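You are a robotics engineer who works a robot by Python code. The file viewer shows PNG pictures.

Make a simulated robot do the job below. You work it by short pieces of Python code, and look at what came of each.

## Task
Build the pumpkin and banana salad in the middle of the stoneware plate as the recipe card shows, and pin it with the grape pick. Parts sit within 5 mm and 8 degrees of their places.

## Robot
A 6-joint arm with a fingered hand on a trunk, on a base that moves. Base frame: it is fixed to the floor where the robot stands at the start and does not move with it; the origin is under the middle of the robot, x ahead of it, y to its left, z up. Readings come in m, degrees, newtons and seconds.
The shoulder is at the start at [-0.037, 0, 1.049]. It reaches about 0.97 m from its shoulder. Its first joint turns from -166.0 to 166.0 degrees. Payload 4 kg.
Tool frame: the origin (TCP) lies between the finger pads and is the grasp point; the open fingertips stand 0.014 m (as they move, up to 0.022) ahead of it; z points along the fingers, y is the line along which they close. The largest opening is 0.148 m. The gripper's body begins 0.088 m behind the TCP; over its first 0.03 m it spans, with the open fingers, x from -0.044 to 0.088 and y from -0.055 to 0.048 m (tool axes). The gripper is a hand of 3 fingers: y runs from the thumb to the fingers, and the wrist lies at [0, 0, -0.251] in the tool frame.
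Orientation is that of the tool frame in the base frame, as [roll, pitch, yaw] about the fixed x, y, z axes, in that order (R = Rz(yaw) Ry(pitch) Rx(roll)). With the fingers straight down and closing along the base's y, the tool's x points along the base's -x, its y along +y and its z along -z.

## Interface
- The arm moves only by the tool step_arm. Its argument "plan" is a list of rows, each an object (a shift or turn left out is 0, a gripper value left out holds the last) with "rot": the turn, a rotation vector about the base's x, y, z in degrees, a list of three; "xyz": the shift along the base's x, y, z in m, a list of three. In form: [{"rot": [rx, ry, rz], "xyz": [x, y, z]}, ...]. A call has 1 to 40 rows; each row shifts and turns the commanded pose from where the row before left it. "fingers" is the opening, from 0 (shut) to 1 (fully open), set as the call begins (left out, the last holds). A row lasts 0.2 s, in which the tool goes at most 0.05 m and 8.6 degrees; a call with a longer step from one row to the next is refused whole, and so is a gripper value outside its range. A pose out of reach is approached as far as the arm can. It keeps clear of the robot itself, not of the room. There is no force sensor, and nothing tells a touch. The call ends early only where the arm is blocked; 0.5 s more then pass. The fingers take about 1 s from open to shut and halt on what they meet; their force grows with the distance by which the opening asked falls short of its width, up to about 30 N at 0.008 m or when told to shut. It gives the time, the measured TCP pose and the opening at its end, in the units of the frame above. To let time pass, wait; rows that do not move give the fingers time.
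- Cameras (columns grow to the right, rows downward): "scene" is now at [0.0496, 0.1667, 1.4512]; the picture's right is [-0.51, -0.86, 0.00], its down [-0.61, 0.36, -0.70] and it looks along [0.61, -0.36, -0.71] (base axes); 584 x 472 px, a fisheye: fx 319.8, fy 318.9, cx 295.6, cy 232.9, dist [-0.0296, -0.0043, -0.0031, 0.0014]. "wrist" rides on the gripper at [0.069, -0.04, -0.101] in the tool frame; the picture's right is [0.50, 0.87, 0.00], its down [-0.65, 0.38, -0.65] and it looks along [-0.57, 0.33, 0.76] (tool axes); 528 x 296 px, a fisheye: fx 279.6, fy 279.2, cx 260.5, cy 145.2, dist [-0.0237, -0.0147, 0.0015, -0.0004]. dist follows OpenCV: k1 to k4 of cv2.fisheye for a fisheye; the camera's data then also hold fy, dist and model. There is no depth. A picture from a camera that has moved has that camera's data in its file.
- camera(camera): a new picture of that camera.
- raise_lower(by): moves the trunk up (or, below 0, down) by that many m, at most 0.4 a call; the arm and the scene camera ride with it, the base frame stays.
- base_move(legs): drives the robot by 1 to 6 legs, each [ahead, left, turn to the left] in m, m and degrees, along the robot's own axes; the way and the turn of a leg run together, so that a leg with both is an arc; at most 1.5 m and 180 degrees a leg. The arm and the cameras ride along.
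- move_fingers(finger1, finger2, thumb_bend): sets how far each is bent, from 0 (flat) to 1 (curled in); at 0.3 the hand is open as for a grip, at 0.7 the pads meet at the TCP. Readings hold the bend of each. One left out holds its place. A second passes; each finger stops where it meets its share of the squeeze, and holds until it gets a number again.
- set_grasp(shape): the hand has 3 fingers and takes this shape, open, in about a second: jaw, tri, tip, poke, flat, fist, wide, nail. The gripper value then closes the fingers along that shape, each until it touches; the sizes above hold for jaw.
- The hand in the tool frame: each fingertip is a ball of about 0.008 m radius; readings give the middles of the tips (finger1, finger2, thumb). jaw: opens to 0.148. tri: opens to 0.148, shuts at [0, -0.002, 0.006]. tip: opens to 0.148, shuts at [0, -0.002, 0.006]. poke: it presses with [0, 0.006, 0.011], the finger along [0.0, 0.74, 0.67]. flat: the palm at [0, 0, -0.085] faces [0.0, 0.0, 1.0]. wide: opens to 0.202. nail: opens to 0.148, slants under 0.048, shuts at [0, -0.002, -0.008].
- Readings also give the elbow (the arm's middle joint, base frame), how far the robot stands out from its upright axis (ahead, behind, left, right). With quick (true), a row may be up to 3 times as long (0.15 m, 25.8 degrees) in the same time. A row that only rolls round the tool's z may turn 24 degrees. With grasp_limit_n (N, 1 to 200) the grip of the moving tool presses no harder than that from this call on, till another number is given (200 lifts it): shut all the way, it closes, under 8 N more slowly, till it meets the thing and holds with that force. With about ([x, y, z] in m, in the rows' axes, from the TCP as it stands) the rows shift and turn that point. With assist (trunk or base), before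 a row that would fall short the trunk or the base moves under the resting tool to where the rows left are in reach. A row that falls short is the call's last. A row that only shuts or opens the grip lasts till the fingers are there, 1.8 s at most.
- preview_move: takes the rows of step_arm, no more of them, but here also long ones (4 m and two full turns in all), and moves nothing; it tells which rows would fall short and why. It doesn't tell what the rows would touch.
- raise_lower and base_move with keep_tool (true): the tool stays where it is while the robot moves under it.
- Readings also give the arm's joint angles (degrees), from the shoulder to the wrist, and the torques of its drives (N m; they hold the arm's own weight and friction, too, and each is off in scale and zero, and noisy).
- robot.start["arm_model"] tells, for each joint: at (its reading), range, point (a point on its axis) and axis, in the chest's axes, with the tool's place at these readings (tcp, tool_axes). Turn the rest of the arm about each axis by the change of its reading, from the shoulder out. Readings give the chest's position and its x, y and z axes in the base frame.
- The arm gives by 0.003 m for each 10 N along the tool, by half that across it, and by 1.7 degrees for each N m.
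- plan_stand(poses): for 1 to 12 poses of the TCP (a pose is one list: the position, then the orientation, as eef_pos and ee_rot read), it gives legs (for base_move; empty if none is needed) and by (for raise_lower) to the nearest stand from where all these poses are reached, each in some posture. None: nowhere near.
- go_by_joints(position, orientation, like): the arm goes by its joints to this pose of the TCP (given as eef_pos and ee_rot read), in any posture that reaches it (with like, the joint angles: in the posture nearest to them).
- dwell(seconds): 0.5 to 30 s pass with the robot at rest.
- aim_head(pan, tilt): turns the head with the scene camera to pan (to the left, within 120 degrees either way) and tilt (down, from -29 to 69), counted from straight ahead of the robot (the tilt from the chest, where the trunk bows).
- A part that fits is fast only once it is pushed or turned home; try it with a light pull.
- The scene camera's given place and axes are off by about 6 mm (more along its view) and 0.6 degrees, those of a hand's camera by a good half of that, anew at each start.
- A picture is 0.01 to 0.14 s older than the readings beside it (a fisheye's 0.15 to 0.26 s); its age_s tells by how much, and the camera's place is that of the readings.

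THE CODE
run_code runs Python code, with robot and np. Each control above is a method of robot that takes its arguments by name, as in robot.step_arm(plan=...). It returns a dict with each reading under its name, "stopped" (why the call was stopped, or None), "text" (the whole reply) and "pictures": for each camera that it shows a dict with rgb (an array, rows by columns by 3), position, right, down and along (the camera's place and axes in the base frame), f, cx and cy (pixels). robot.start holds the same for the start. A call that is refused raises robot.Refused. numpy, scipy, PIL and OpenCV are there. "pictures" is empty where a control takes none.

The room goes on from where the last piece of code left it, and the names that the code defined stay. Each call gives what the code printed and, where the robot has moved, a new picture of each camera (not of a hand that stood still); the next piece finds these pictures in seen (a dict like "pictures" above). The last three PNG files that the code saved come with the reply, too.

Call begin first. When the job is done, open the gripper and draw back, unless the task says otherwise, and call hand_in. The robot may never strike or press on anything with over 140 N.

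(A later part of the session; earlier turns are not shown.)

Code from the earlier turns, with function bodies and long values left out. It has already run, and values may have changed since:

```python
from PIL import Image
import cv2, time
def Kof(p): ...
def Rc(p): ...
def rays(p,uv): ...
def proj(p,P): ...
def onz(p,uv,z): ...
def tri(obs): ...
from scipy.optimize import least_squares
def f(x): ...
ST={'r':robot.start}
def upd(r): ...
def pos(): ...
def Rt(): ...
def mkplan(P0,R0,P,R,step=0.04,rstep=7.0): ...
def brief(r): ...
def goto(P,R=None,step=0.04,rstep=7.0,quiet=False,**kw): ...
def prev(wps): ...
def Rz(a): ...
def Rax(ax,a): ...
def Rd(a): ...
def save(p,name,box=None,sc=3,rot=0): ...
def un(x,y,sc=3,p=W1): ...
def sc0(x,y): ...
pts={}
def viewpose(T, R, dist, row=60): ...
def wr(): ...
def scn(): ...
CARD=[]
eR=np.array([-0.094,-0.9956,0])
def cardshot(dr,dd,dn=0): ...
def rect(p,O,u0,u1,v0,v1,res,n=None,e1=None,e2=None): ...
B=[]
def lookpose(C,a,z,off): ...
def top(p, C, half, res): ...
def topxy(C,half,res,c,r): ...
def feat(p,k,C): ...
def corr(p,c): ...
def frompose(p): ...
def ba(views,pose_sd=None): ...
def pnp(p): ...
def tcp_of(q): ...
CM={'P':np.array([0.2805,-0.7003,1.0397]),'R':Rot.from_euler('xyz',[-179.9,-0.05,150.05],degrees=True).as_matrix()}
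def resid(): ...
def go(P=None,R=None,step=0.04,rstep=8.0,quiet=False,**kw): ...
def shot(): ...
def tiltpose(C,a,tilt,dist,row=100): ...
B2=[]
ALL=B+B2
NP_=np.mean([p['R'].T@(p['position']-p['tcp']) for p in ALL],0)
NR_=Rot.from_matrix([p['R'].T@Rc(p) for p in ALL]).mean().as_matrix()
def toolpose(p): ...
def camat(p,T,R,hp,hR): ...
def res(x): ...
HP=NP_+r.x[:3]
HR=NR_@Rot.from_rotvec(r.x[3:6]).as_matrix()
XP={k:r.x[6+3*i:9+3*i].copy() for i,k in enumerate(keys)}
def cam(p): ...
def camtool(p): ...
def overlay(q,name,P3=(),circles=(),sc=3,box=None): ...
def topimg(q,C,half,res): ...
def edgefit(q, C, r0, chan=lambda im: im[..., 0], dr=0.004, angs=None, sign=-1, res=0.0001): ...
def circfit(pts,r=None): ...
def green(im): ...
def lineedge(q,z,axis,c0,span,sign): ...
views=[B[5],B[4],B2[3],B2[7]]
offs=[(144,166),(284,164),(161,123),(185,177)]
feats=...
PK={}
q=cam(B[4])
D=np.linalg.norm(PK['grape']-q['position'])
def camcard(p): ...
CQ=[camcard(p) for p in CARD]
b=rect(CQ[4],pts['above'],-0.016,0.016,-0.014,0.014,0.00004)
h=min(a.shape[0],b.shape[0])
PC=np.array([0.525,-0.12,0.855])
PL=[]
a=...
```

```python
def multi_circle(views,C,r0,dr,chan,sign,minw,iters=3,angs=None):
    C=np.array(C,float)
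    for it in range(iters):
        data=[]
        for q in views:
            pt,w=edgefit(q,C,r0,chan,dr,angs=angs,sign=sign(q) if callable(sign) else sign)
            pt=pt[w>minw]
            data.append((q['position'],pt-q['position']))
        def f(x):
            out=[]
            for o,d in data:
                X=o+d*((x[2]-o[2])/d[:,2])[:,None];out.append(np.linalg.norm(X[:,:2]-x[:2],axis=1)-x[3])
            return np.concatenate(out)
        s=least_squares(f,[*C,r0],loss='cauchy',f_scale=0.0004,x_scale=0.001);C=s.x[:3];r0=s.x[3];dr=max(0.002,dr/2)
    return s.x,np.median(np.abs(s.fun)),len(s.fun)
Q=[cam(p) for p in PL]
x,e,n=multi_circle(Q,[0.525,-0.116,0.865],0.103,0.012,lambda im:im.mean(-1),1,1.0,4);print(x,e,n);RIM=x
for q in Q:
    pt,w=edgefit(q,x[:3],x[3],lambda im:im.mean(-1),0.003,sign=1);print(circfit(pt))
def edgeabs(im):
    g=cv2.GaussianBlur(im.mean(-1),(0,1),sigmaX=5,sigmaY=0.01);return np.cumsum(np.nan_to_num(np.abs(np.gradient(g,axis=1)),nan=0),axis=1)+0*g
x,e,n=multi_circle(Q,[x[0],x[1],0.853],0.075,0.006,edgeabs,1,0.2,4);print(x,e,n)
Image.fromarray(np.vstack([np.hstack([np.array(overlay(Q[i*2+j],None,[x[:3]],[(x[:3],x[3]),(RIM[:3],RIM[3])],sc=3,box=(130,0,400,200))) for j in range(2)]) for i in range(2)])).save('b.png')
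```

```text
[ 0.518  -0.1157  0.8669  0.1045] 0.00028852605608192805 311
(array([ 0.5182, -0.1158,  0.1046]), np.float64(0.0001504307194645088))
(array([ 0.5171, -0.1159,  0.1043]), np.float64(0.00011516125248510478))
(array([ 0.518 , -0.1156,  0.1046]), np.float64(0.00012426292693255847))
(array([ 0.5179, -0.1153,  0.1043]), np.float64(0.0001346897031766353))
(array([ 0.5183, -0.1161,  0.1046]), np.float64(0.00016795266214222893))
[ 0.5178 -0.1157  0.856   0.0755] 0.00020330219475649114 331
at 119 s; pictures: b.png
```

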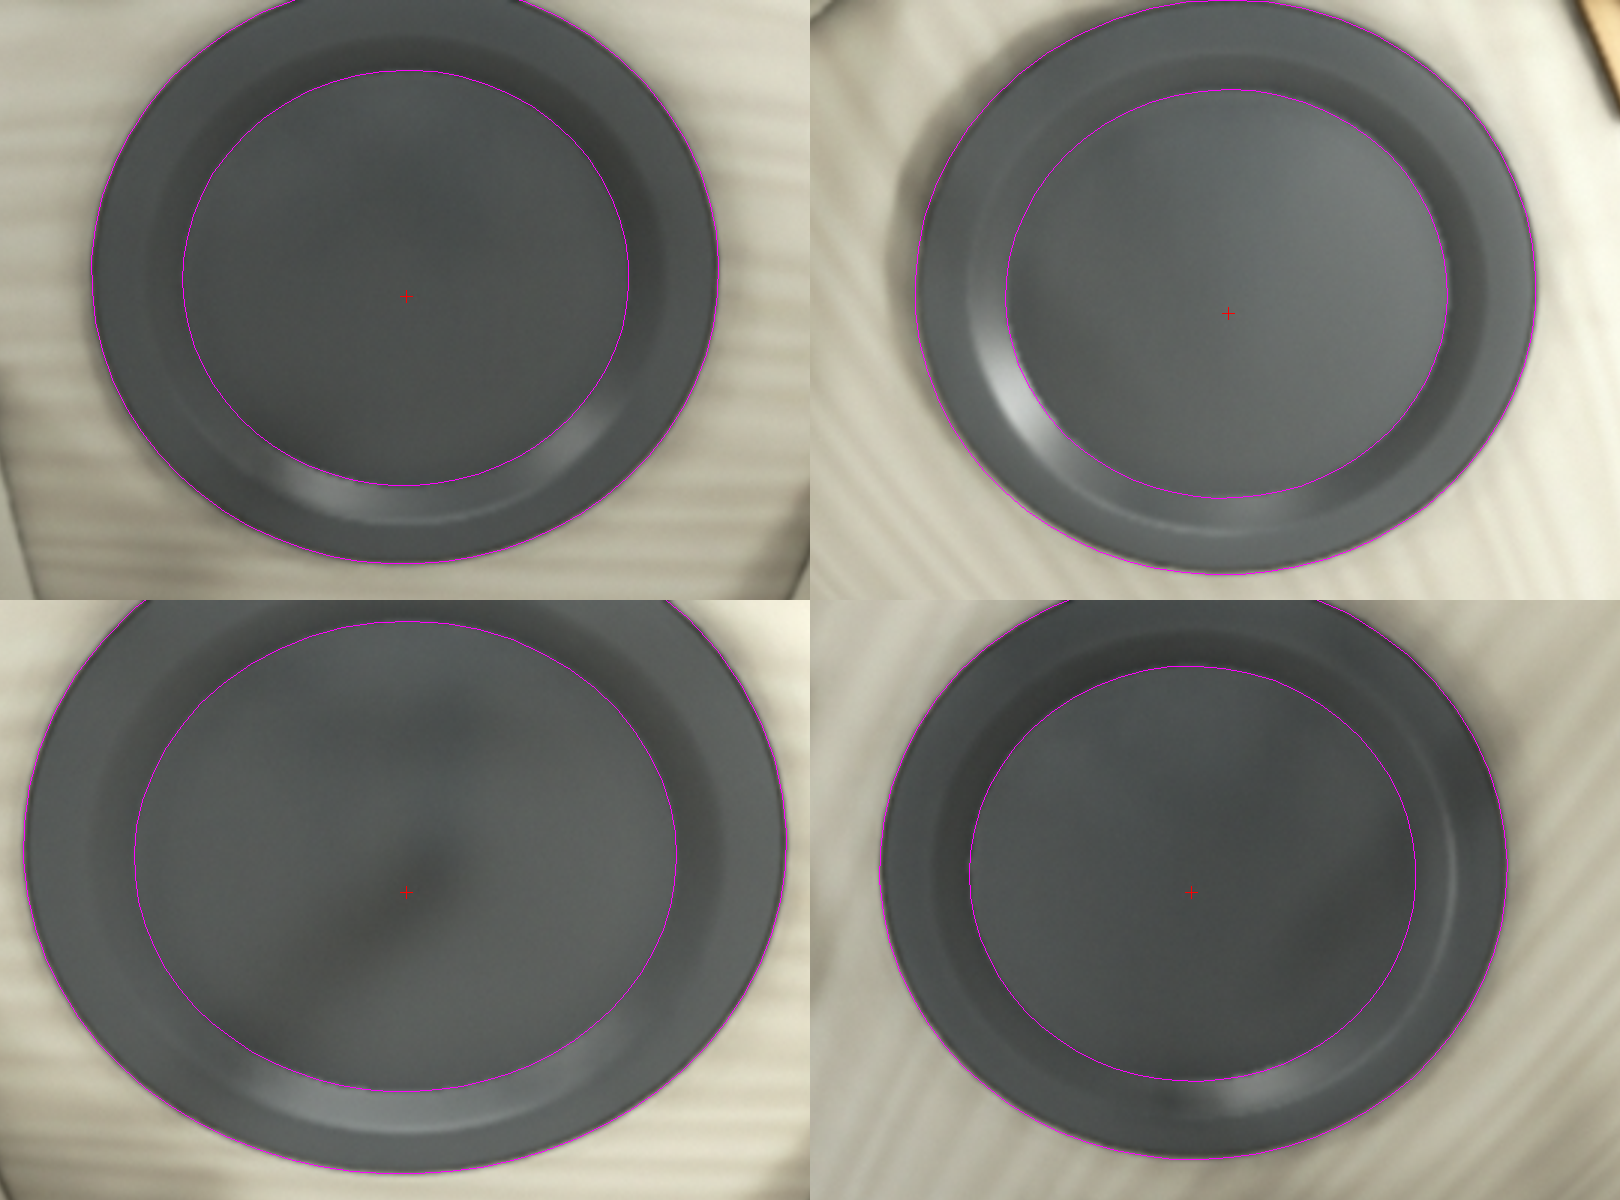

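```python
PLC=np.array([0.5179,-0.1157,0.856])
go((0.45,-0.12,1.04),Rd(-30))
SH={}
for shape,os_ in [('tri',[0.7,0.55,0.5,0.45,0.4,0.35,0.3,0.25,0.2,0.15,0.1]),('tip',[0.5,0.3,0.2]),('jaw',[0.5,0.3,0.2]),('nail',[0.32,0.28,0.24,0.2,0.16])]:
    upd(robot.set_grasp(shape=shape))
    for o in os_:
        r=upd(robot.step_arm(plan=[{}],fingers=o));p=shot();t=p['tips']
        print(shape,o,ST['r']['finger_gap'],ST['r']['bend'],'r',(np.hypot(t[:,0],t[:,1])*1000).round(1),'z',(t[:,2]*1000).round(1))
        SH[shape,o]=p
ims=[np.array(overlay(camtool(SH[k]),None,[np.zeros(3)],[(t,0.008,'v') for t in SH[k]['tips']],sc=3,box=(120,50,390,230))) for k in [('tri',0.4),('tri',0.2),('nail',0.28),('nail',0.2)]]
Image.fromarray(np.vstack([np.hstack(ims[:2]),np.hstack(ims[2:])])).save('b.png')
print(resid())
```

```text
t 122.3 cmd [ 0.45 -0.12  1.04] res [-0.6 -0.2 -0.6] [-0.07  0.27 -0.1 ] gap 0.1475 q [-31.7, 16.7, 0.0, 84.0, -5.6, 70.7, -27.0]
tri 0.7 0.1029 [0.42, 0.42, 0.43] r [59.1 59.4 60.8] z [6.2 6.5 5.9]
tri 0.55 0.0813 [0.48, 0.48, 0.48] r [48.5 48.2 48.7] z [6.6 5.5 5.7]
tri 0.5 0.0733 [0.5, 0.5, 0.5] r [44.3 44.1 45.3] z [6.6 6.6 6.4]
tri 0.45 0.0661 [0.52, 0.52, 0.52] r [41.5 40.1 40.7] z [6.4 6.1 6.2]
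tri 0.4 0.0578 [0.54, 0.55, 0.54] r [37.2 36.9 36.8] z [6.2 6.7 5.4]
tri 0.35 0.051 [0.56, 0.56, 0.56] r [33.9 33.9 33.3] z [5.8 5.5 6. ]
tri 0.3 0.0459 [0.58, 0.58, 0.58] r [29.7 30.1 29.8] z [5.8 5.8 6.2]
tri 0.25 0.0361 [0.6, 0.6, 0.6] r [25.7 26.3 25.4] z [5.9 5.7 5.7]
tri 0.2 0.0291 [0.62, 0.62, 0.62] r [22.6 22.1 23.4] z [5.7 6.6 6.3]
tri 0.15 0.022 [0.64, 0.64, 0.64] r [18.9 19.6 19. ] z [5.8 6.1 5.8]
tri 0.1 0.0143 [0.66, 0.66, 0.66] r [15.6 14.2 15.7] z [5.5 5.9 7. ]
tip 0.5 0.074 [0.5, 0.5, 0.5] r [44.2 44.7 45.3] z [6.1 6.3 5.6]
tip 0.3 0.044 [0.58, 0.58, 0.58] r [30.7 29.8 30.9] z [6.4 6.  6.5]
tip 0.2 0.0279 [0.62, 0.62, 0.63] r [22.8 23.4 22.9] z [5.9 6.2 6.6]
jaw 0.5 0.074 [0.5, 0.5, 0.5] r [45.3 43.9 45. ] z [5.9 6.2 6.4]
jaw 0.3 0.0437 [0.58, 0.58, 0.59] r [30.2 30.1 30.2] z [5.5 6.1 5.8]
jaw 0.2 0.0291 [0.62, 0.62, 0.62] r [22.1 21.2 21.3] z [5.9 6.3 5.6]
nail 0.32 0.0484 [0.61, 0.61, 0.49] r [33.1 31.3 30.5] z [-9.4 -8.5 -9.1]
nail 0.28 0.0396 [0.63, 0.63, 0.52] r [28.5 27.2 29.4] z [-8.1 -8.3 -8.3]
nail 0.24 0.0348 [0.65, 0.65, 0.53] r [25.1 25.2 26. ] z [-8.4 -8.3 -7.8]
nail 0.2 0.0285 [0.67, 0.67, 0.55] r [22.1 22.  23. ] z [-8.  -7.6 -7.6]
nail 0.16 0.023 [0.69, 0.69, 0.57] r [19.9 19.8 18.9] z [-8.4 -7.6 -7.9]
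(array([-0.6, -0.2, -0.6]), array([0.0134, 0.2232, 0.0002]))
at 162 s; pictures: scene, wrist, b.png
```

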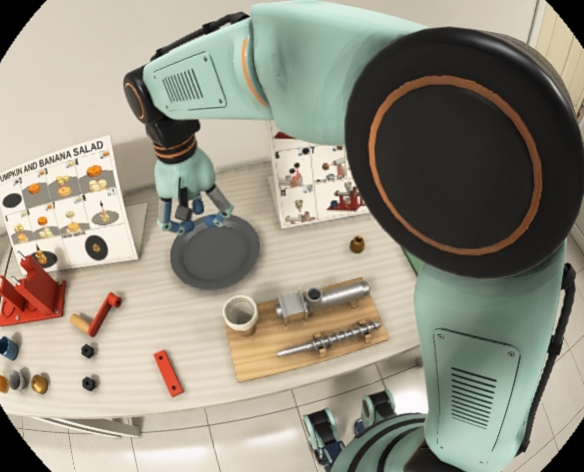

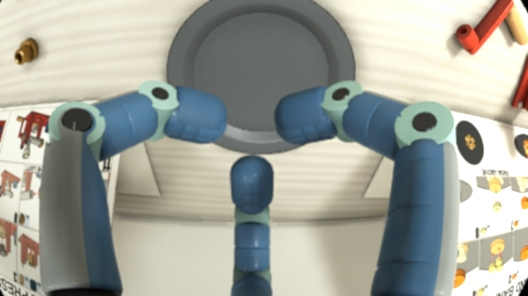

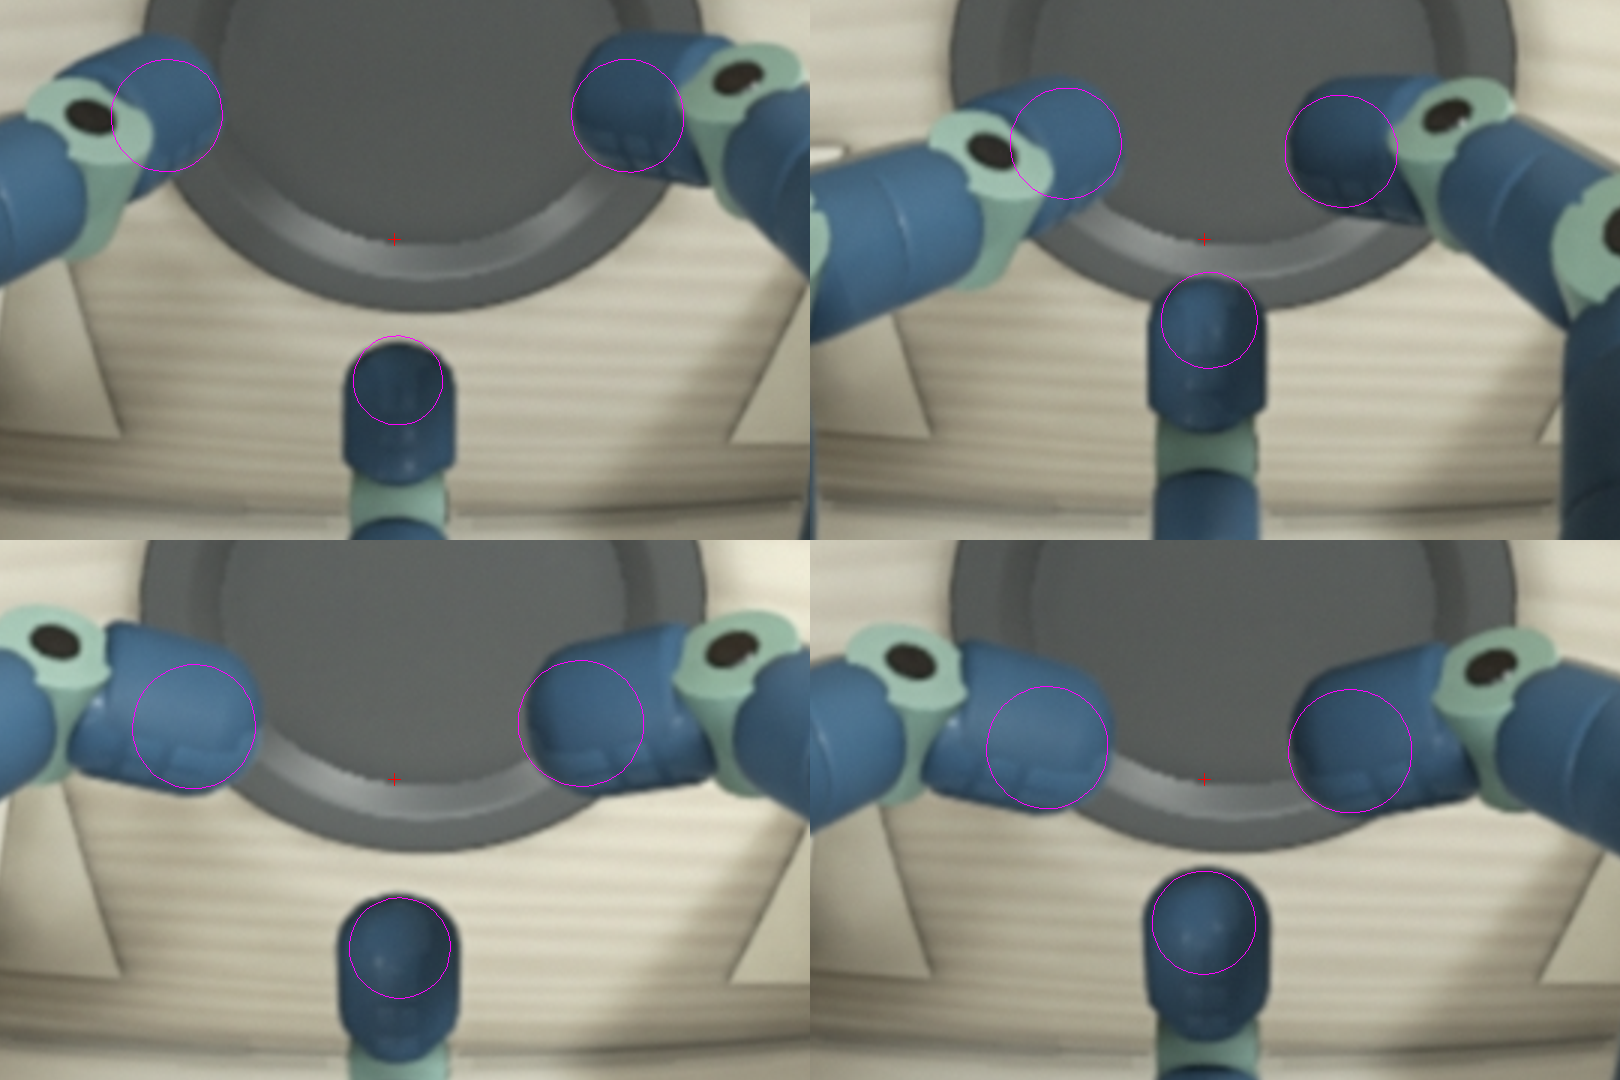

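```python
upd(robot.set_grasp(shape='tri'))
go((0.40,-0.3,1.04),Rd(-30),fingers=0.5)
X=XP['PB']
go((X[0],X[1],1.02));go((X[0],X[1],0.90),step=0.03)
def tool_xy(p,uv,zt):
    q=camtool(p);d=rays(q,uv)[0];return q['position']+d*(zt-q['position'][2])/d[2]
p=shot();q=cam(p);f_=feat(q,'PB',X);print(onz(q,f_[0],X[2])[0]-X)
for z in [0.885,0.880,0.878,0.876,0.875,0.874,0.873,0.872]:
    go((X[0],X[1],z),step=0.008,quiet=True);p=shot();q=cam(p);f_=feat(q,'PB',X)
    qt=camtool(p);d=rays(qt,f_[0])[0];o=qt['position'];t=-(o[:2]@d[:2])/(d[:2]@d[:2]);H=o+t*d
    print(z,'hole on axis at tool',(H*1000).round(2),'-> top z',round(z-H[2],4),'read',pos()[2],'tips z',(p['tips'][:,2]*1000).round(1),ST['r']['joint torques'])
    if z==0.885: ref=z-H[2]
    if z-H[2]<ref-0.0009: break
overlay(q,'t.png',[X],[(X,0.03)])
```

```text
t 164.6 cmd [ 0.4  -0.3   1.04] res [-1.6 -0.7  0. ] [ 0.36  0.02 -0.1 ] gap 0.0775 q [-11.7, -0.7, 0.0, 107.3, -2.0, 63.4, -47.8]
t 167.1 cmd [ 0.2652 -0.6336  1.02  ] res [-0.9 -0.2  0.2] [ 0.36  0.02 -0.1 ] gap 0.0736 q [47.0, -2.5, 0.0, 116.6, 8.9, 59.4, -111.2]
t 168.4 cmd [ 0.2652 -0.6336  0.9   ] res [-1.1 -0.4 -0.8] [ 0.24  0.21 -0.1 ] gap 0.0736 q [44.4, 8.7, 0.0, 125.6, 11.3, 39.1, -112.9]
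[-0.0001  0.0001  0.    ]
0.885 hole on axis at tool [ 0.31  0.59 12.67] -> top z 0.8723 read 0.885 tips z [5.5 6.6 5. ] [0.93, -18.9, 1.49, -3.53, 0.07, -0.03, -0.08]
0.88 hole on axis at tool [0.19 0.38 8.85] -> top z 0.8711 read 0.8795 tips z [5.5 6.6 5. ] [0.93, -18.93, 1.27, -3.68, 0.03, -0.04, -0.14]
at 171 s; pictures: scene, wrist, t.png
```

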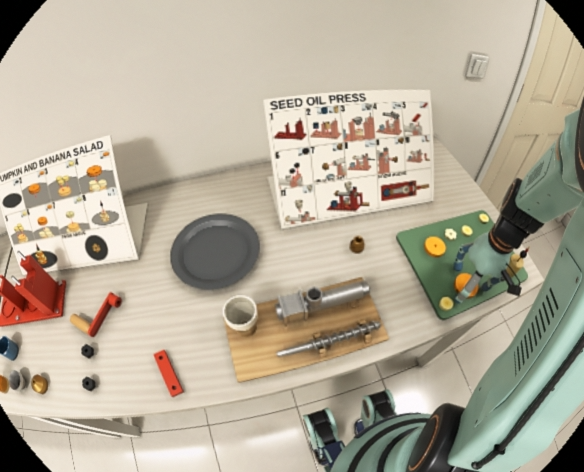

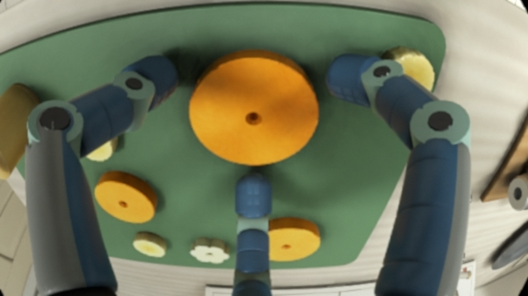

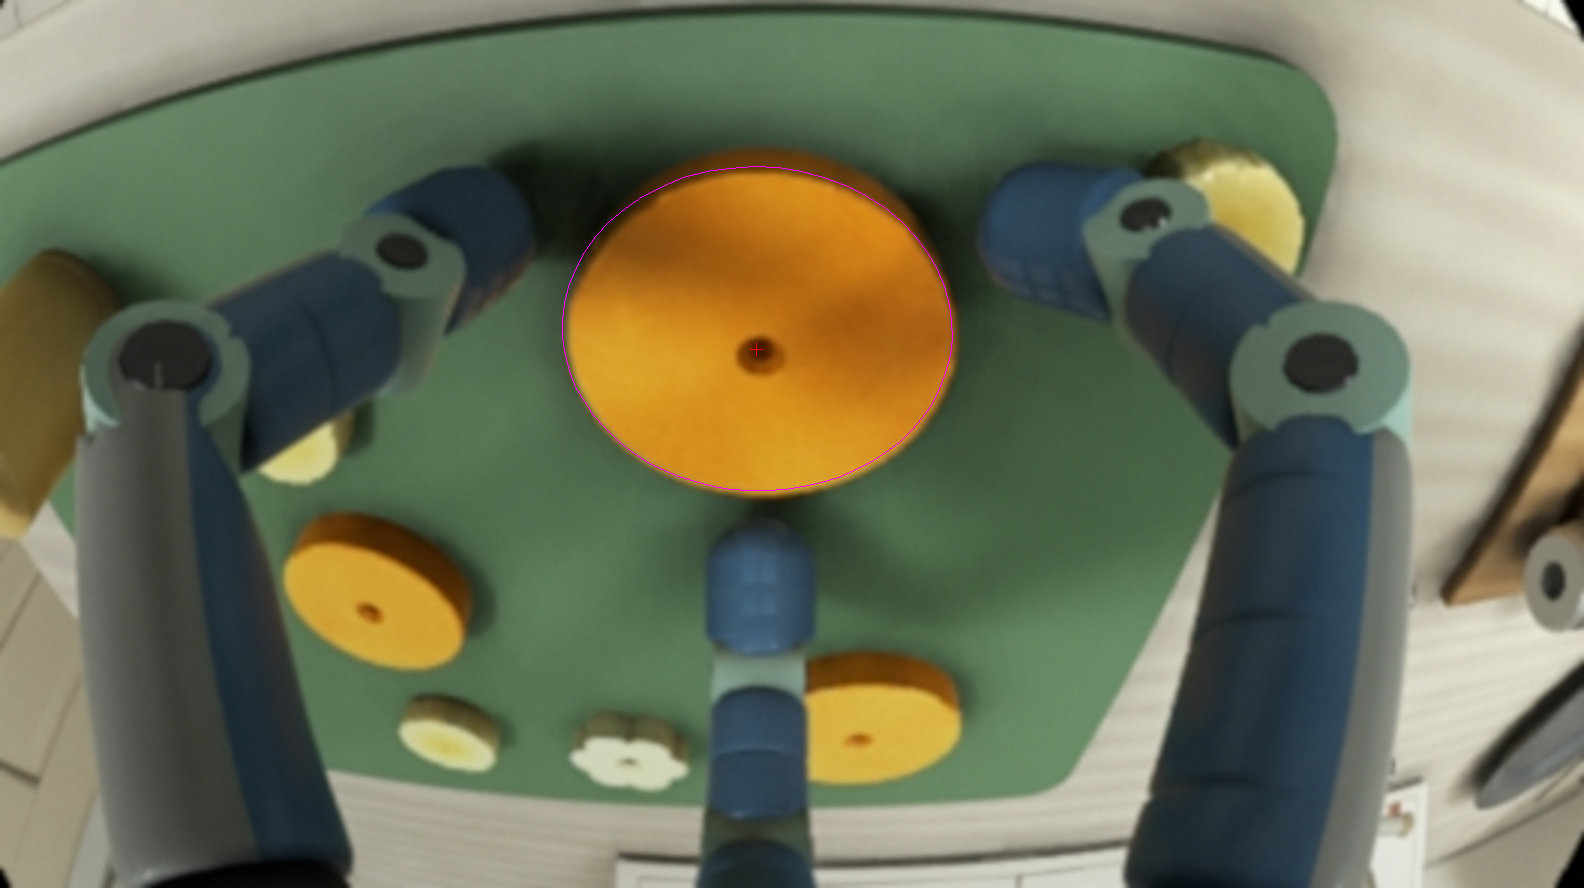

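```python
def inhand(p,r0,zt0,chan=lambda im:im[...,0],angs=None,dr=0.003,minw=0.5):
    # centre of a disc's top face in the tool frame, from its outline
    qt=camtool(p);C=np.array([0,0,zt0]) if np.isscalar(zt0) else np.array(zt0,float)
    for it in range(2):
        pt,w=edgefit(qt,C,r0,chan,dr if it==0 else 0.0015,angs=angs);pt=pt[w>minw]
        o=qt['position'];d=pt-o
        f=lambda x:np.linalg.norm((o+d*((x[2]-o[2])/d[:,2])[:,None])[:,:2]-x[:2],axis=1)-r0
        s=least_squares(f,C,loss='cauchy',f_scale=0.0002,x_scale=0.001);C=s.x
    return C,np.median(np.abs(s.fun))
for z in [0.880,0.878,0.876,0.875,0.874,0.873,0.872]:
    go((X[0],X[1],z),step=0.008,quiet=True);p=shot()
    C,e=inhand(p,0.03,z-0.8705)
    tq=ST['r']['joint torques']
    print(z,(C*1000).round(2),round(e*1000,2),'top z',round(z-C[2],4),'read',pos()[2],'tips z',(p['tips'][:,2]*1000).round(1),tq)
    if z==0.880: t0=tq[1]
    if tq[1]-t0>1.2: break
```

```text
0.88 [-0.09  0.92  9.28] 0.09 top z 0.8707 read 0.8795 tips z [5.5 6.6 5. ] [0.92, -18.76, 1.0, -3.52, 0.09, -0.06, -0.09]
0.878 [-0.09  0.93  7.25] 0.08 top z 0.8708 read 0.8768 tips z [5.5 6.6 5. ] [0.74, -18.47, 1.01, -3.55, 0.11, 0.01, -0.1]
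0.876 [-0.03  0.92  5.15] 0.08 top z 0.8708 read 0.8755 tips z [5.5 6.6 5. ] [0.66, -17.8, 0.83, -3.37, -0.03, -0.13, -0.06]
0.875 [-0.    0.83  4.8 ] 0.08 top z 0.8702 read 0.8744 tips z [5.5 6.6 5. ] [0.81, -16.21, 1.03, -2.82, -0.07, 0.05, -0.04]
at 175 s; pictures: scene, wrist
```

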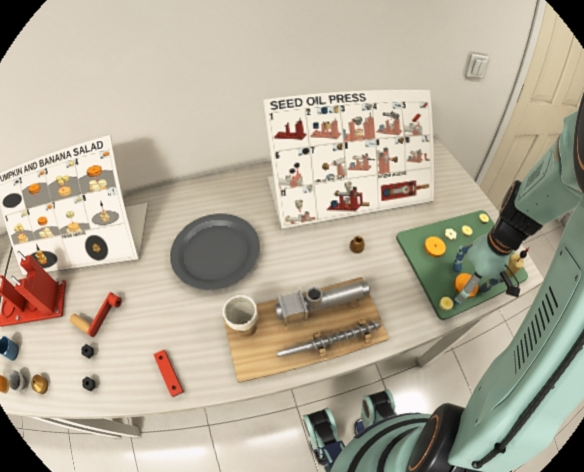

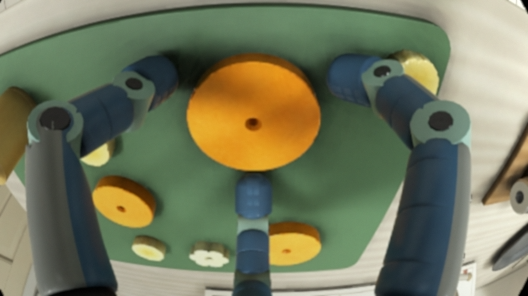

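```python
go((X[0]-0.0004,X[1]+0.0007,0.8762))
r=upd(robot.step_arm(plan=[{}],fingers=0.3,grasp_limit_n=4));print(r['text'])
p=shot();print(inhand(p,0.03,0.005),ST['r']['finger_gap'],p['tips'],ST['r']['joint torques'])
go(CM['P']+[0,0,0.024],step=0.008)
p=shot();print(inhand(p,0.03,0.005),ST['r']['finger_gap'],p['tips'])
save(p,'t.png')
```

```text
t 175.4 cmd [ 0.2648 -0.6329  0.8762] res [-0.5 -0.2 -0.4] [ 0.24  0.21 -0.1 ] gap 0.0741 q [43.8, 11.4, 0.0, 126.8, 12.4, 35.1, -113.7]
clock: 176.4
eef_pos: [0.2644, -0.633, 0.8759]
ee_rot: [179.9, -0.3, 149.9]
finger_gap: 0.0557
shape: tri
bend: [0.55, 0.55, 0.55]
fingertips: [[0.0312, 0.018, 0.0056], [-0.0316, 0.0178, 0.0065], [0.0005, -0.0349, 0.006]]
joint angles: [43.8, 11.4, 0.0, 126.7, 12.3, 35.2, -113.6]
joint torques: [0.47, -17.75, 1.07, -3.65, 0.02, -0.14, -0.08]
elbow: [0.1255, -0.452, 1.3891]
joints allow a turn about the tool's z of: [280.0, -60.0]
trunk travel left (down, up): [-0.2, 0.117]
robot x, y, heading: [0.0206, -0.3756, -0.1]
stands out: [0.32, 0.309, 0.35, 0.324]
chest position: [-0.0485, -0.3759, 1.0532]
chest axes: [[0.9839, -0.0044, -0.1789], [0.0045, 1.0, 0.0], [0.1789, -0.0008, 0.9839]]
head pan, tilt: [-15.0, 52.0]
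(array([-0.0006,  0.0015,  0.0047]), np.float64(6.828196804699316e-05)) 0.0555 [[ 0.0312  0.018   0.0056]
 [-0.0316  0.0178  0.0065]
 [ 0.0006 -0.0347  0.0064]] [0.76, -18.47, 1.46, -3.17, 0.04, -0.02, -0.07]
t 178.0 cmd [ 0.2648 -0.6329  0.9002] res [ 0.1  0.6 -0.6] [ 0.1   0.17 -0.1 ] gap 0.0555 q [44.2, 8.4, 0.0, 125.8, 11.3, 39.0, -112.8]
(array([-0.0006,  0.0015,  0.0047]), np.float64(9.110952566527414e-05)) 0.0555 [[ 0.0312  0.018   0.0056]
 [-0.0316  0.0178  0.0065]
 [ 0.0006 -0.0347  0.0064]]
at 179 s; pictures: scene, wrist, t.png
```

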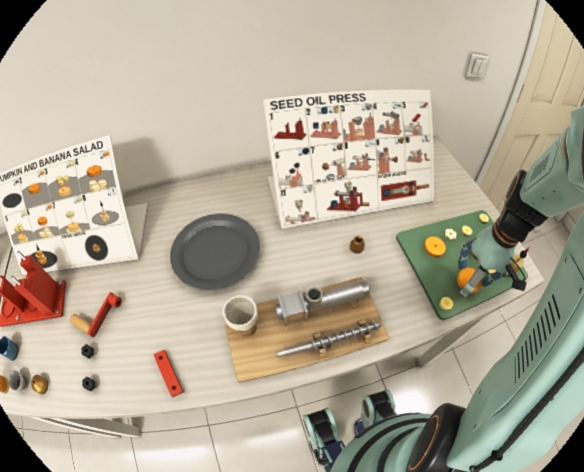

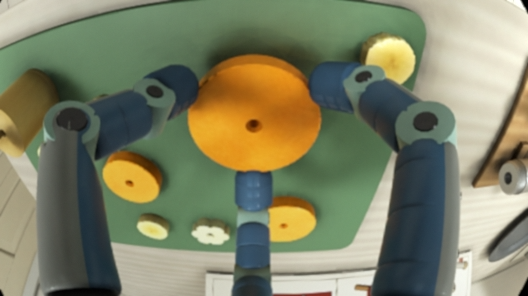

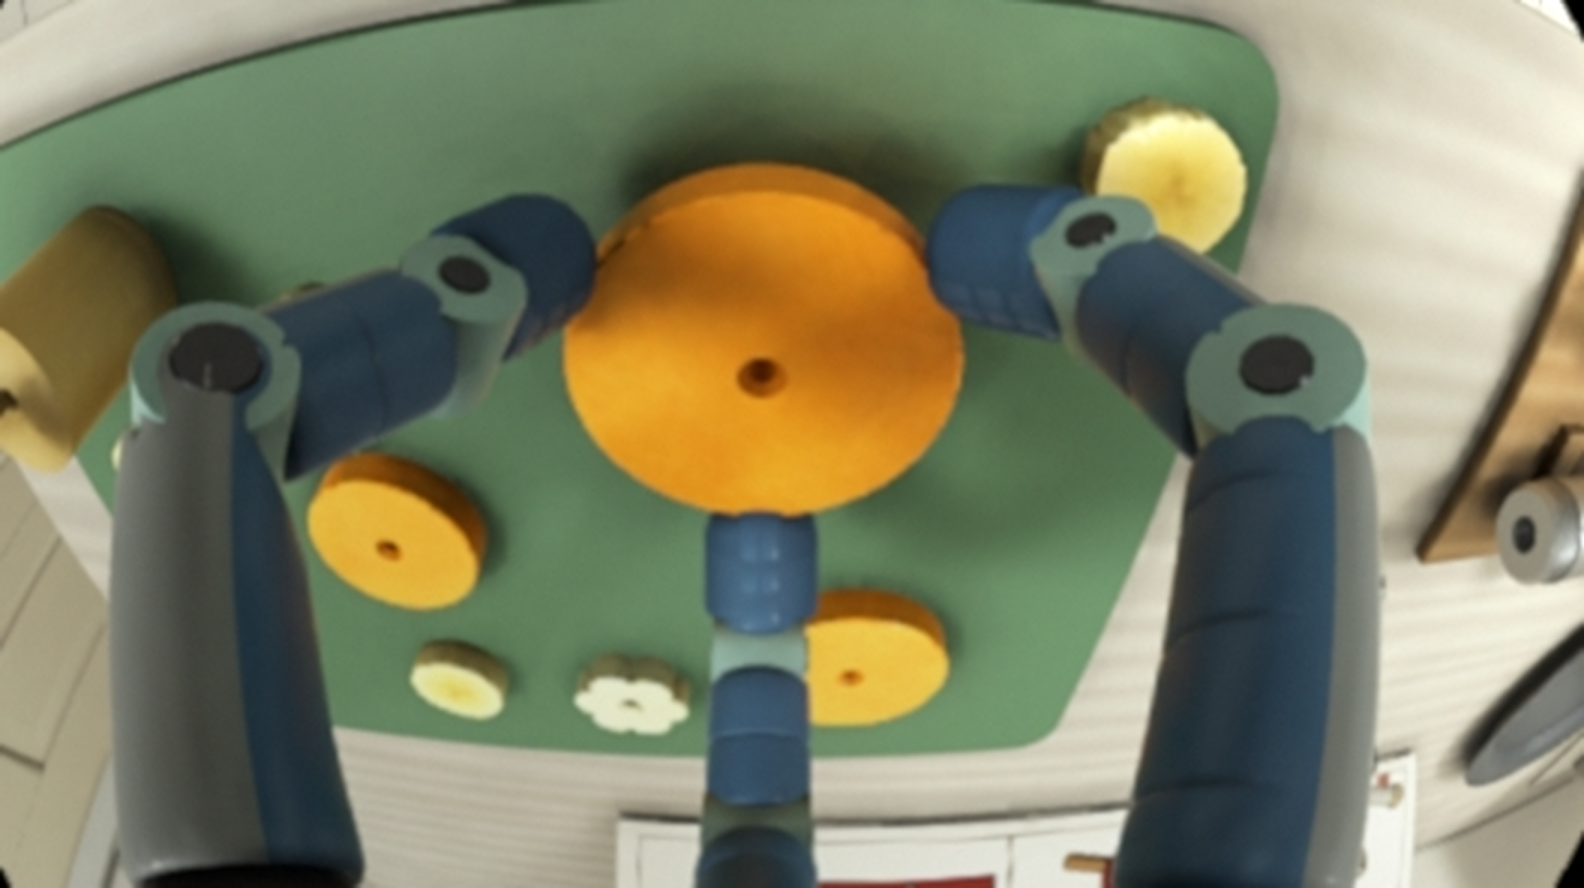

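```python
go((CM['P'][0],CM['P'][1],1.01),step=0.025)
go((0.42,-0.28,1.01),step=0.03)
def over(Xt,Ch,z,R=None):
    R=CM['R'] if R is None else R
    d=R@np.array([Ch[0],Ch[1],0]);return np.array([Xt[0]-d[0],Xt[1]-d[1],z])
Ch=np.array([-0.0006,0.0015,0.0047])
go(over(PLC,Ch,0.99),step=0.03)
go(over(PLC,Ch,0.92),step=0.02)
def platefit(p):
    q=cam(p);pt,w=edgefit(q,RIM[:3],RIM[3],lambda im:im.mean(-1),0.003,sign=1);return circfit(pt[w>1.5],RIM[3])
p=shot();print(inhand(p,0.03,0.005),platefit(p))
go(over(PLC,Ch,0.878),step=0.01)
p=shot();Ch,e=inhand(p,0.03,0.005);print(Ch,platefit(p),ST['r']['joint torques'])
```

```text
t 180.0 cmd [ 0.2648 -0.6329  1.01  ] res [-0.3  1.  -0.5] [ 0.1   0.17 -0.1 ] gap 0.0555 q [46.5, -2.0, 0.0, 117.8, 8.7, 57.5, -110.9]
t 183.1 cmd [ 0.42 -0.28  1.01] res [ 0.  -0.9 -0.7] [-0.16  0.32  0.  ] gap 0.045 q [-13.9, 4.8, 0.0, 105.4, -2.9, 60.2, -45.0]
t 185.0 cmd [ 0.5166 -0.1167  0.99  ] res [-0.1 -0.3  0.4] [-0.07  0.27  0.  ] gap 0.0454 q [-28.0, 28.2, 0.0, 72.7, -5.1, 70.4, -30.8]
t 186.1 cmd [ 0.5166 -0.1167  0.92  ] res [-0.9 -0.2 -1.6] [ 0.01  0.22 -0.1 ] gap 0.0454 q [-27.3, 31.9, 0.0, 78.3, -5.3, 60.9, -30.6]
(array([-0.0018,  0.0024,  0.0098]), np.float64(4.59909544262109e-05)) (array([ 0.5178, -0.1156,  0.0956]), np.float64(0.00021406101772294267))
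t 188.0 cmd [ 0.5166 -0.1167  0.878 ] res [-0.2 -1.7  0. ] [ 0.01  0.22 -0.1 ] gap 0.0454 q [-26.9, 34.8, 0.0, 80.4, -5.5, 55.9, -30.5]
[0.0022 0.0005 0.0041] (array([ 0.5191, -0.1149,  0.0969]), np.float64(0.0003413825240418389)) [-1.85, -31.49, 0.85, -4.68, 0.08, -0.01, -0.1]
at 188 s; pictures: scene, wrist
```

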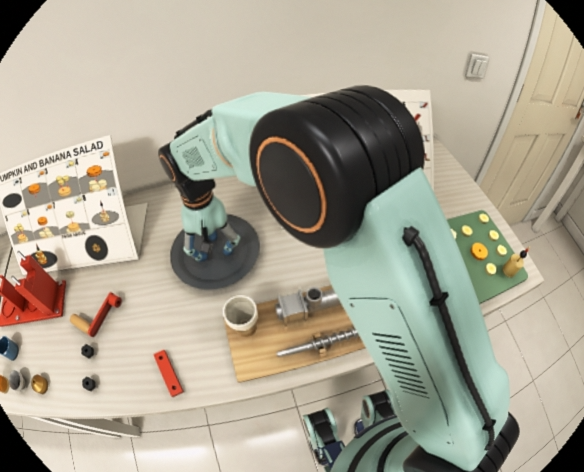

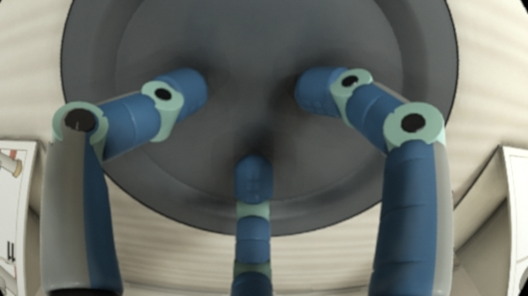

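```python
go((0.5166,-0.1167,1.03),step=0.03)
go((0.40,-0.05,1.10))
s=scn();save(s,'s.png',box=(200,160,584,472),sc=4)
```

```text
t 190.2 cmd [ 0.5166 -0.1167  1.03  ] res [-0.8 -2.1 -0.9] [ 0.1   0.17 -0.1 ] gap 0.0454 q [-28.2, 26.7, 0.0, 68.8, -4.9, 75.6, -31.1]
t 191.4 cmd [ 0.4  -0.05  1.1 ] res [-0.8  0.5 -0.6] [-0.   0.  -0.1] gap 0.0454 q [-42.7, 15.4, 0.0, 77.5, -7.1, 79.5, -16.6]
at 191 s; pictures: scene, wrist, s.png
```

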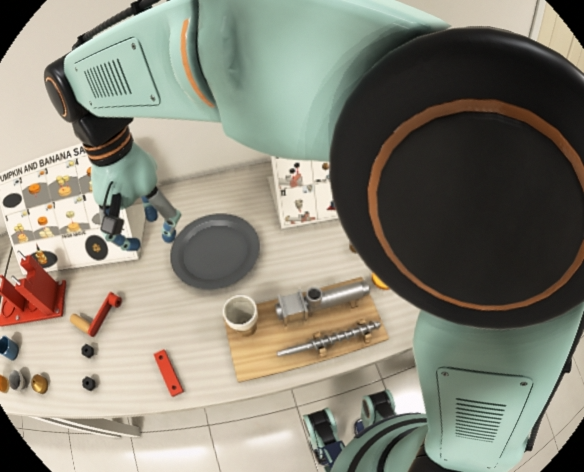

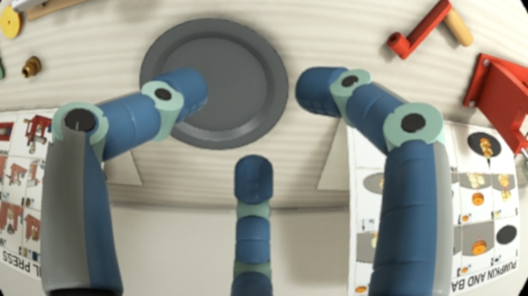

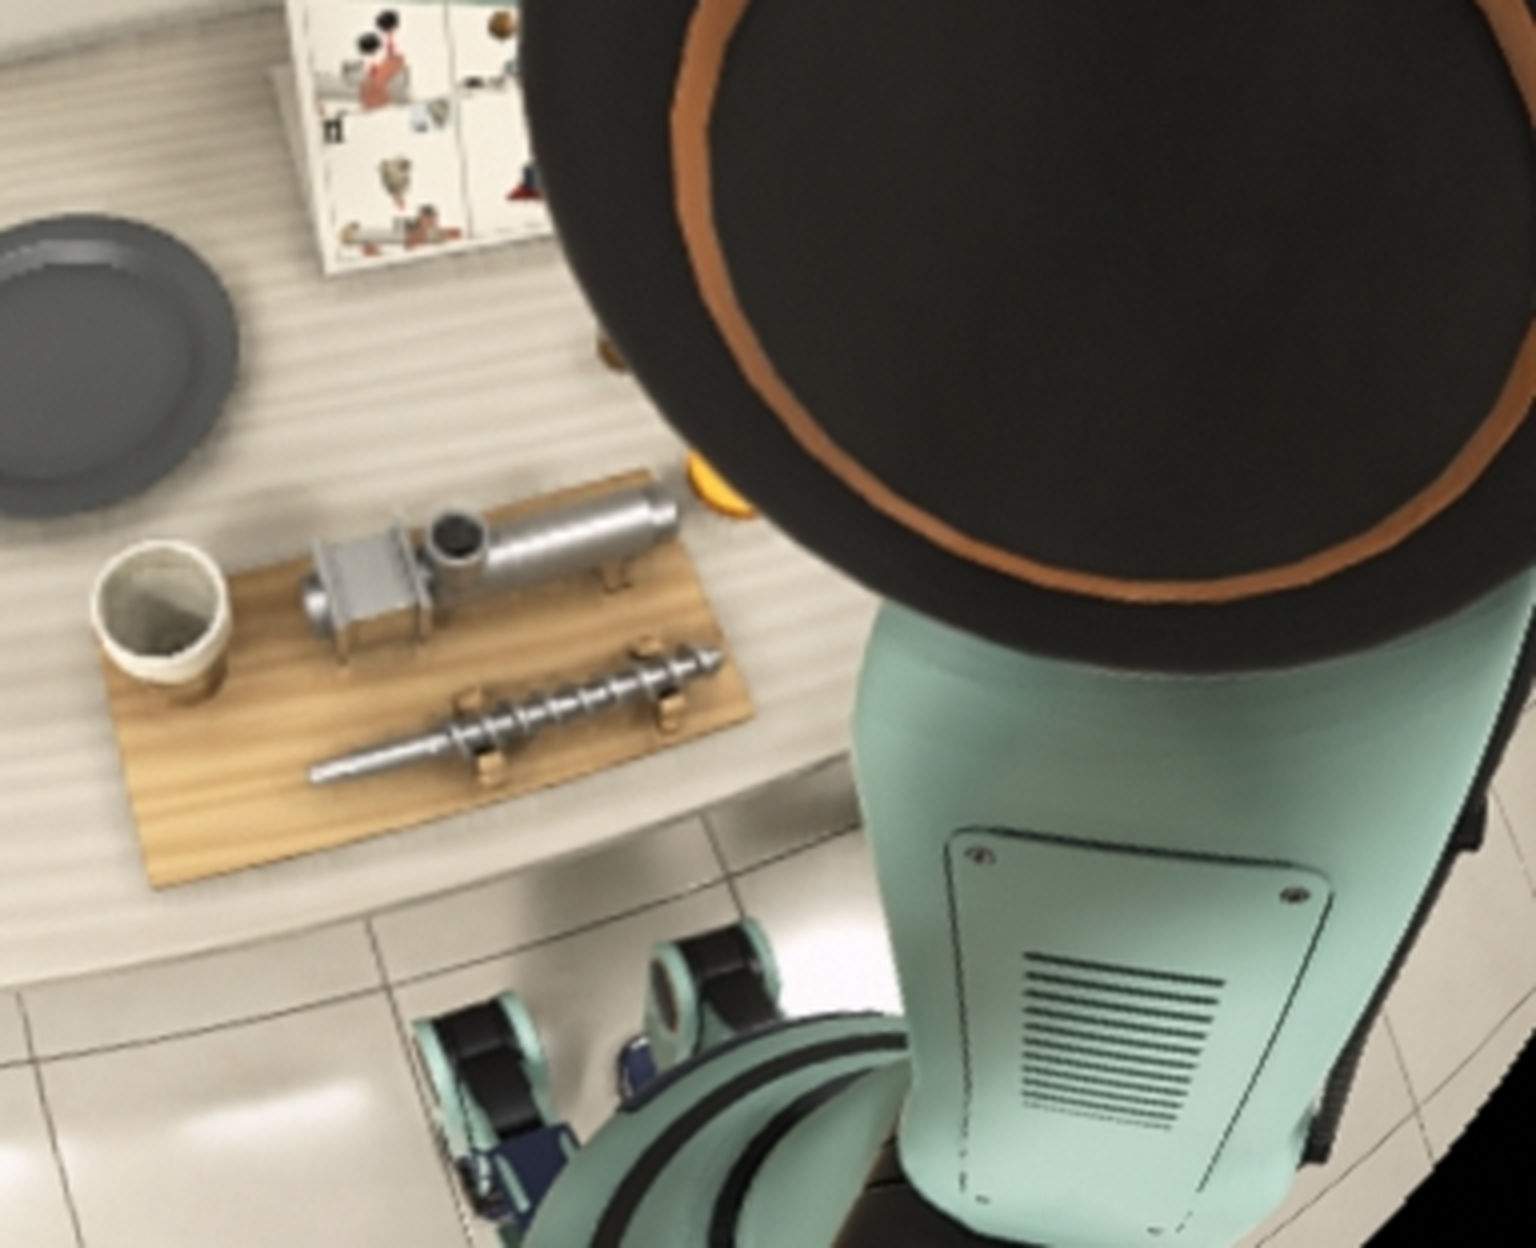

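```python
go((0.36,-0.35,1.06),fingers=1.0)
C=np.array([0.34,-0.47,0.86]);V=[]
for a,t,dist in [(-30,-10,0.28),(-90,-10,0.28),(-150,-10,0.28)]:
    P,R=tiltpose(C,a,t,dist,105);print(P)
    go(P,R);V.append(shot())
save(V[0],'t.png');save(scn(),'s.png',box=(200,160,584,400),sc=4)
```

```text
t 193.5 cmd [ 0.36 -0.35  1.06] res [ 0.4 -0.7 -1.1] [ 0.32  0.16 -0.2 ] gap 0.1468 q [-4.4, -8.4, 0.0, 113.1, -0.5, 65.1, -55.6]
[ 0.2924 -0.475   1.0065]
t 194.7 cmd [ 0.2924 -0.475   1.0065] res [-1.  -0.9 -2.6] [ 0.23 -0.08  0.05] gap 0.1468 q [17.7, -6.1, 0.0, 121.4, 0.3, 64.4, -78.1]
[ 0.3118 -0.4312  1.0065]
t 197.2 cmd [ 0.3118 -0.4312  1.0065] res [-0.6 -1.  -2. ] [ 0.05  0.16 -0.19] gap 0.1468 q [16.7, -6.4, 0.0, 121.8, 11.1, 62.7, -22.4]
[ 0.3595 -0.4262  1.0065]
t 199.7 cmd [ 0.3595 -0.4262  1.0065] res [-0.6 -0.4 -0.7] [ 0.07  0.21 -0.09] gap 0.1468 q [15.5, -6.2, 0.0, 121.3, 15.4, 53.5, 35.6]
at 200 s; pictures: scene, wrist, t.png, s.png
```

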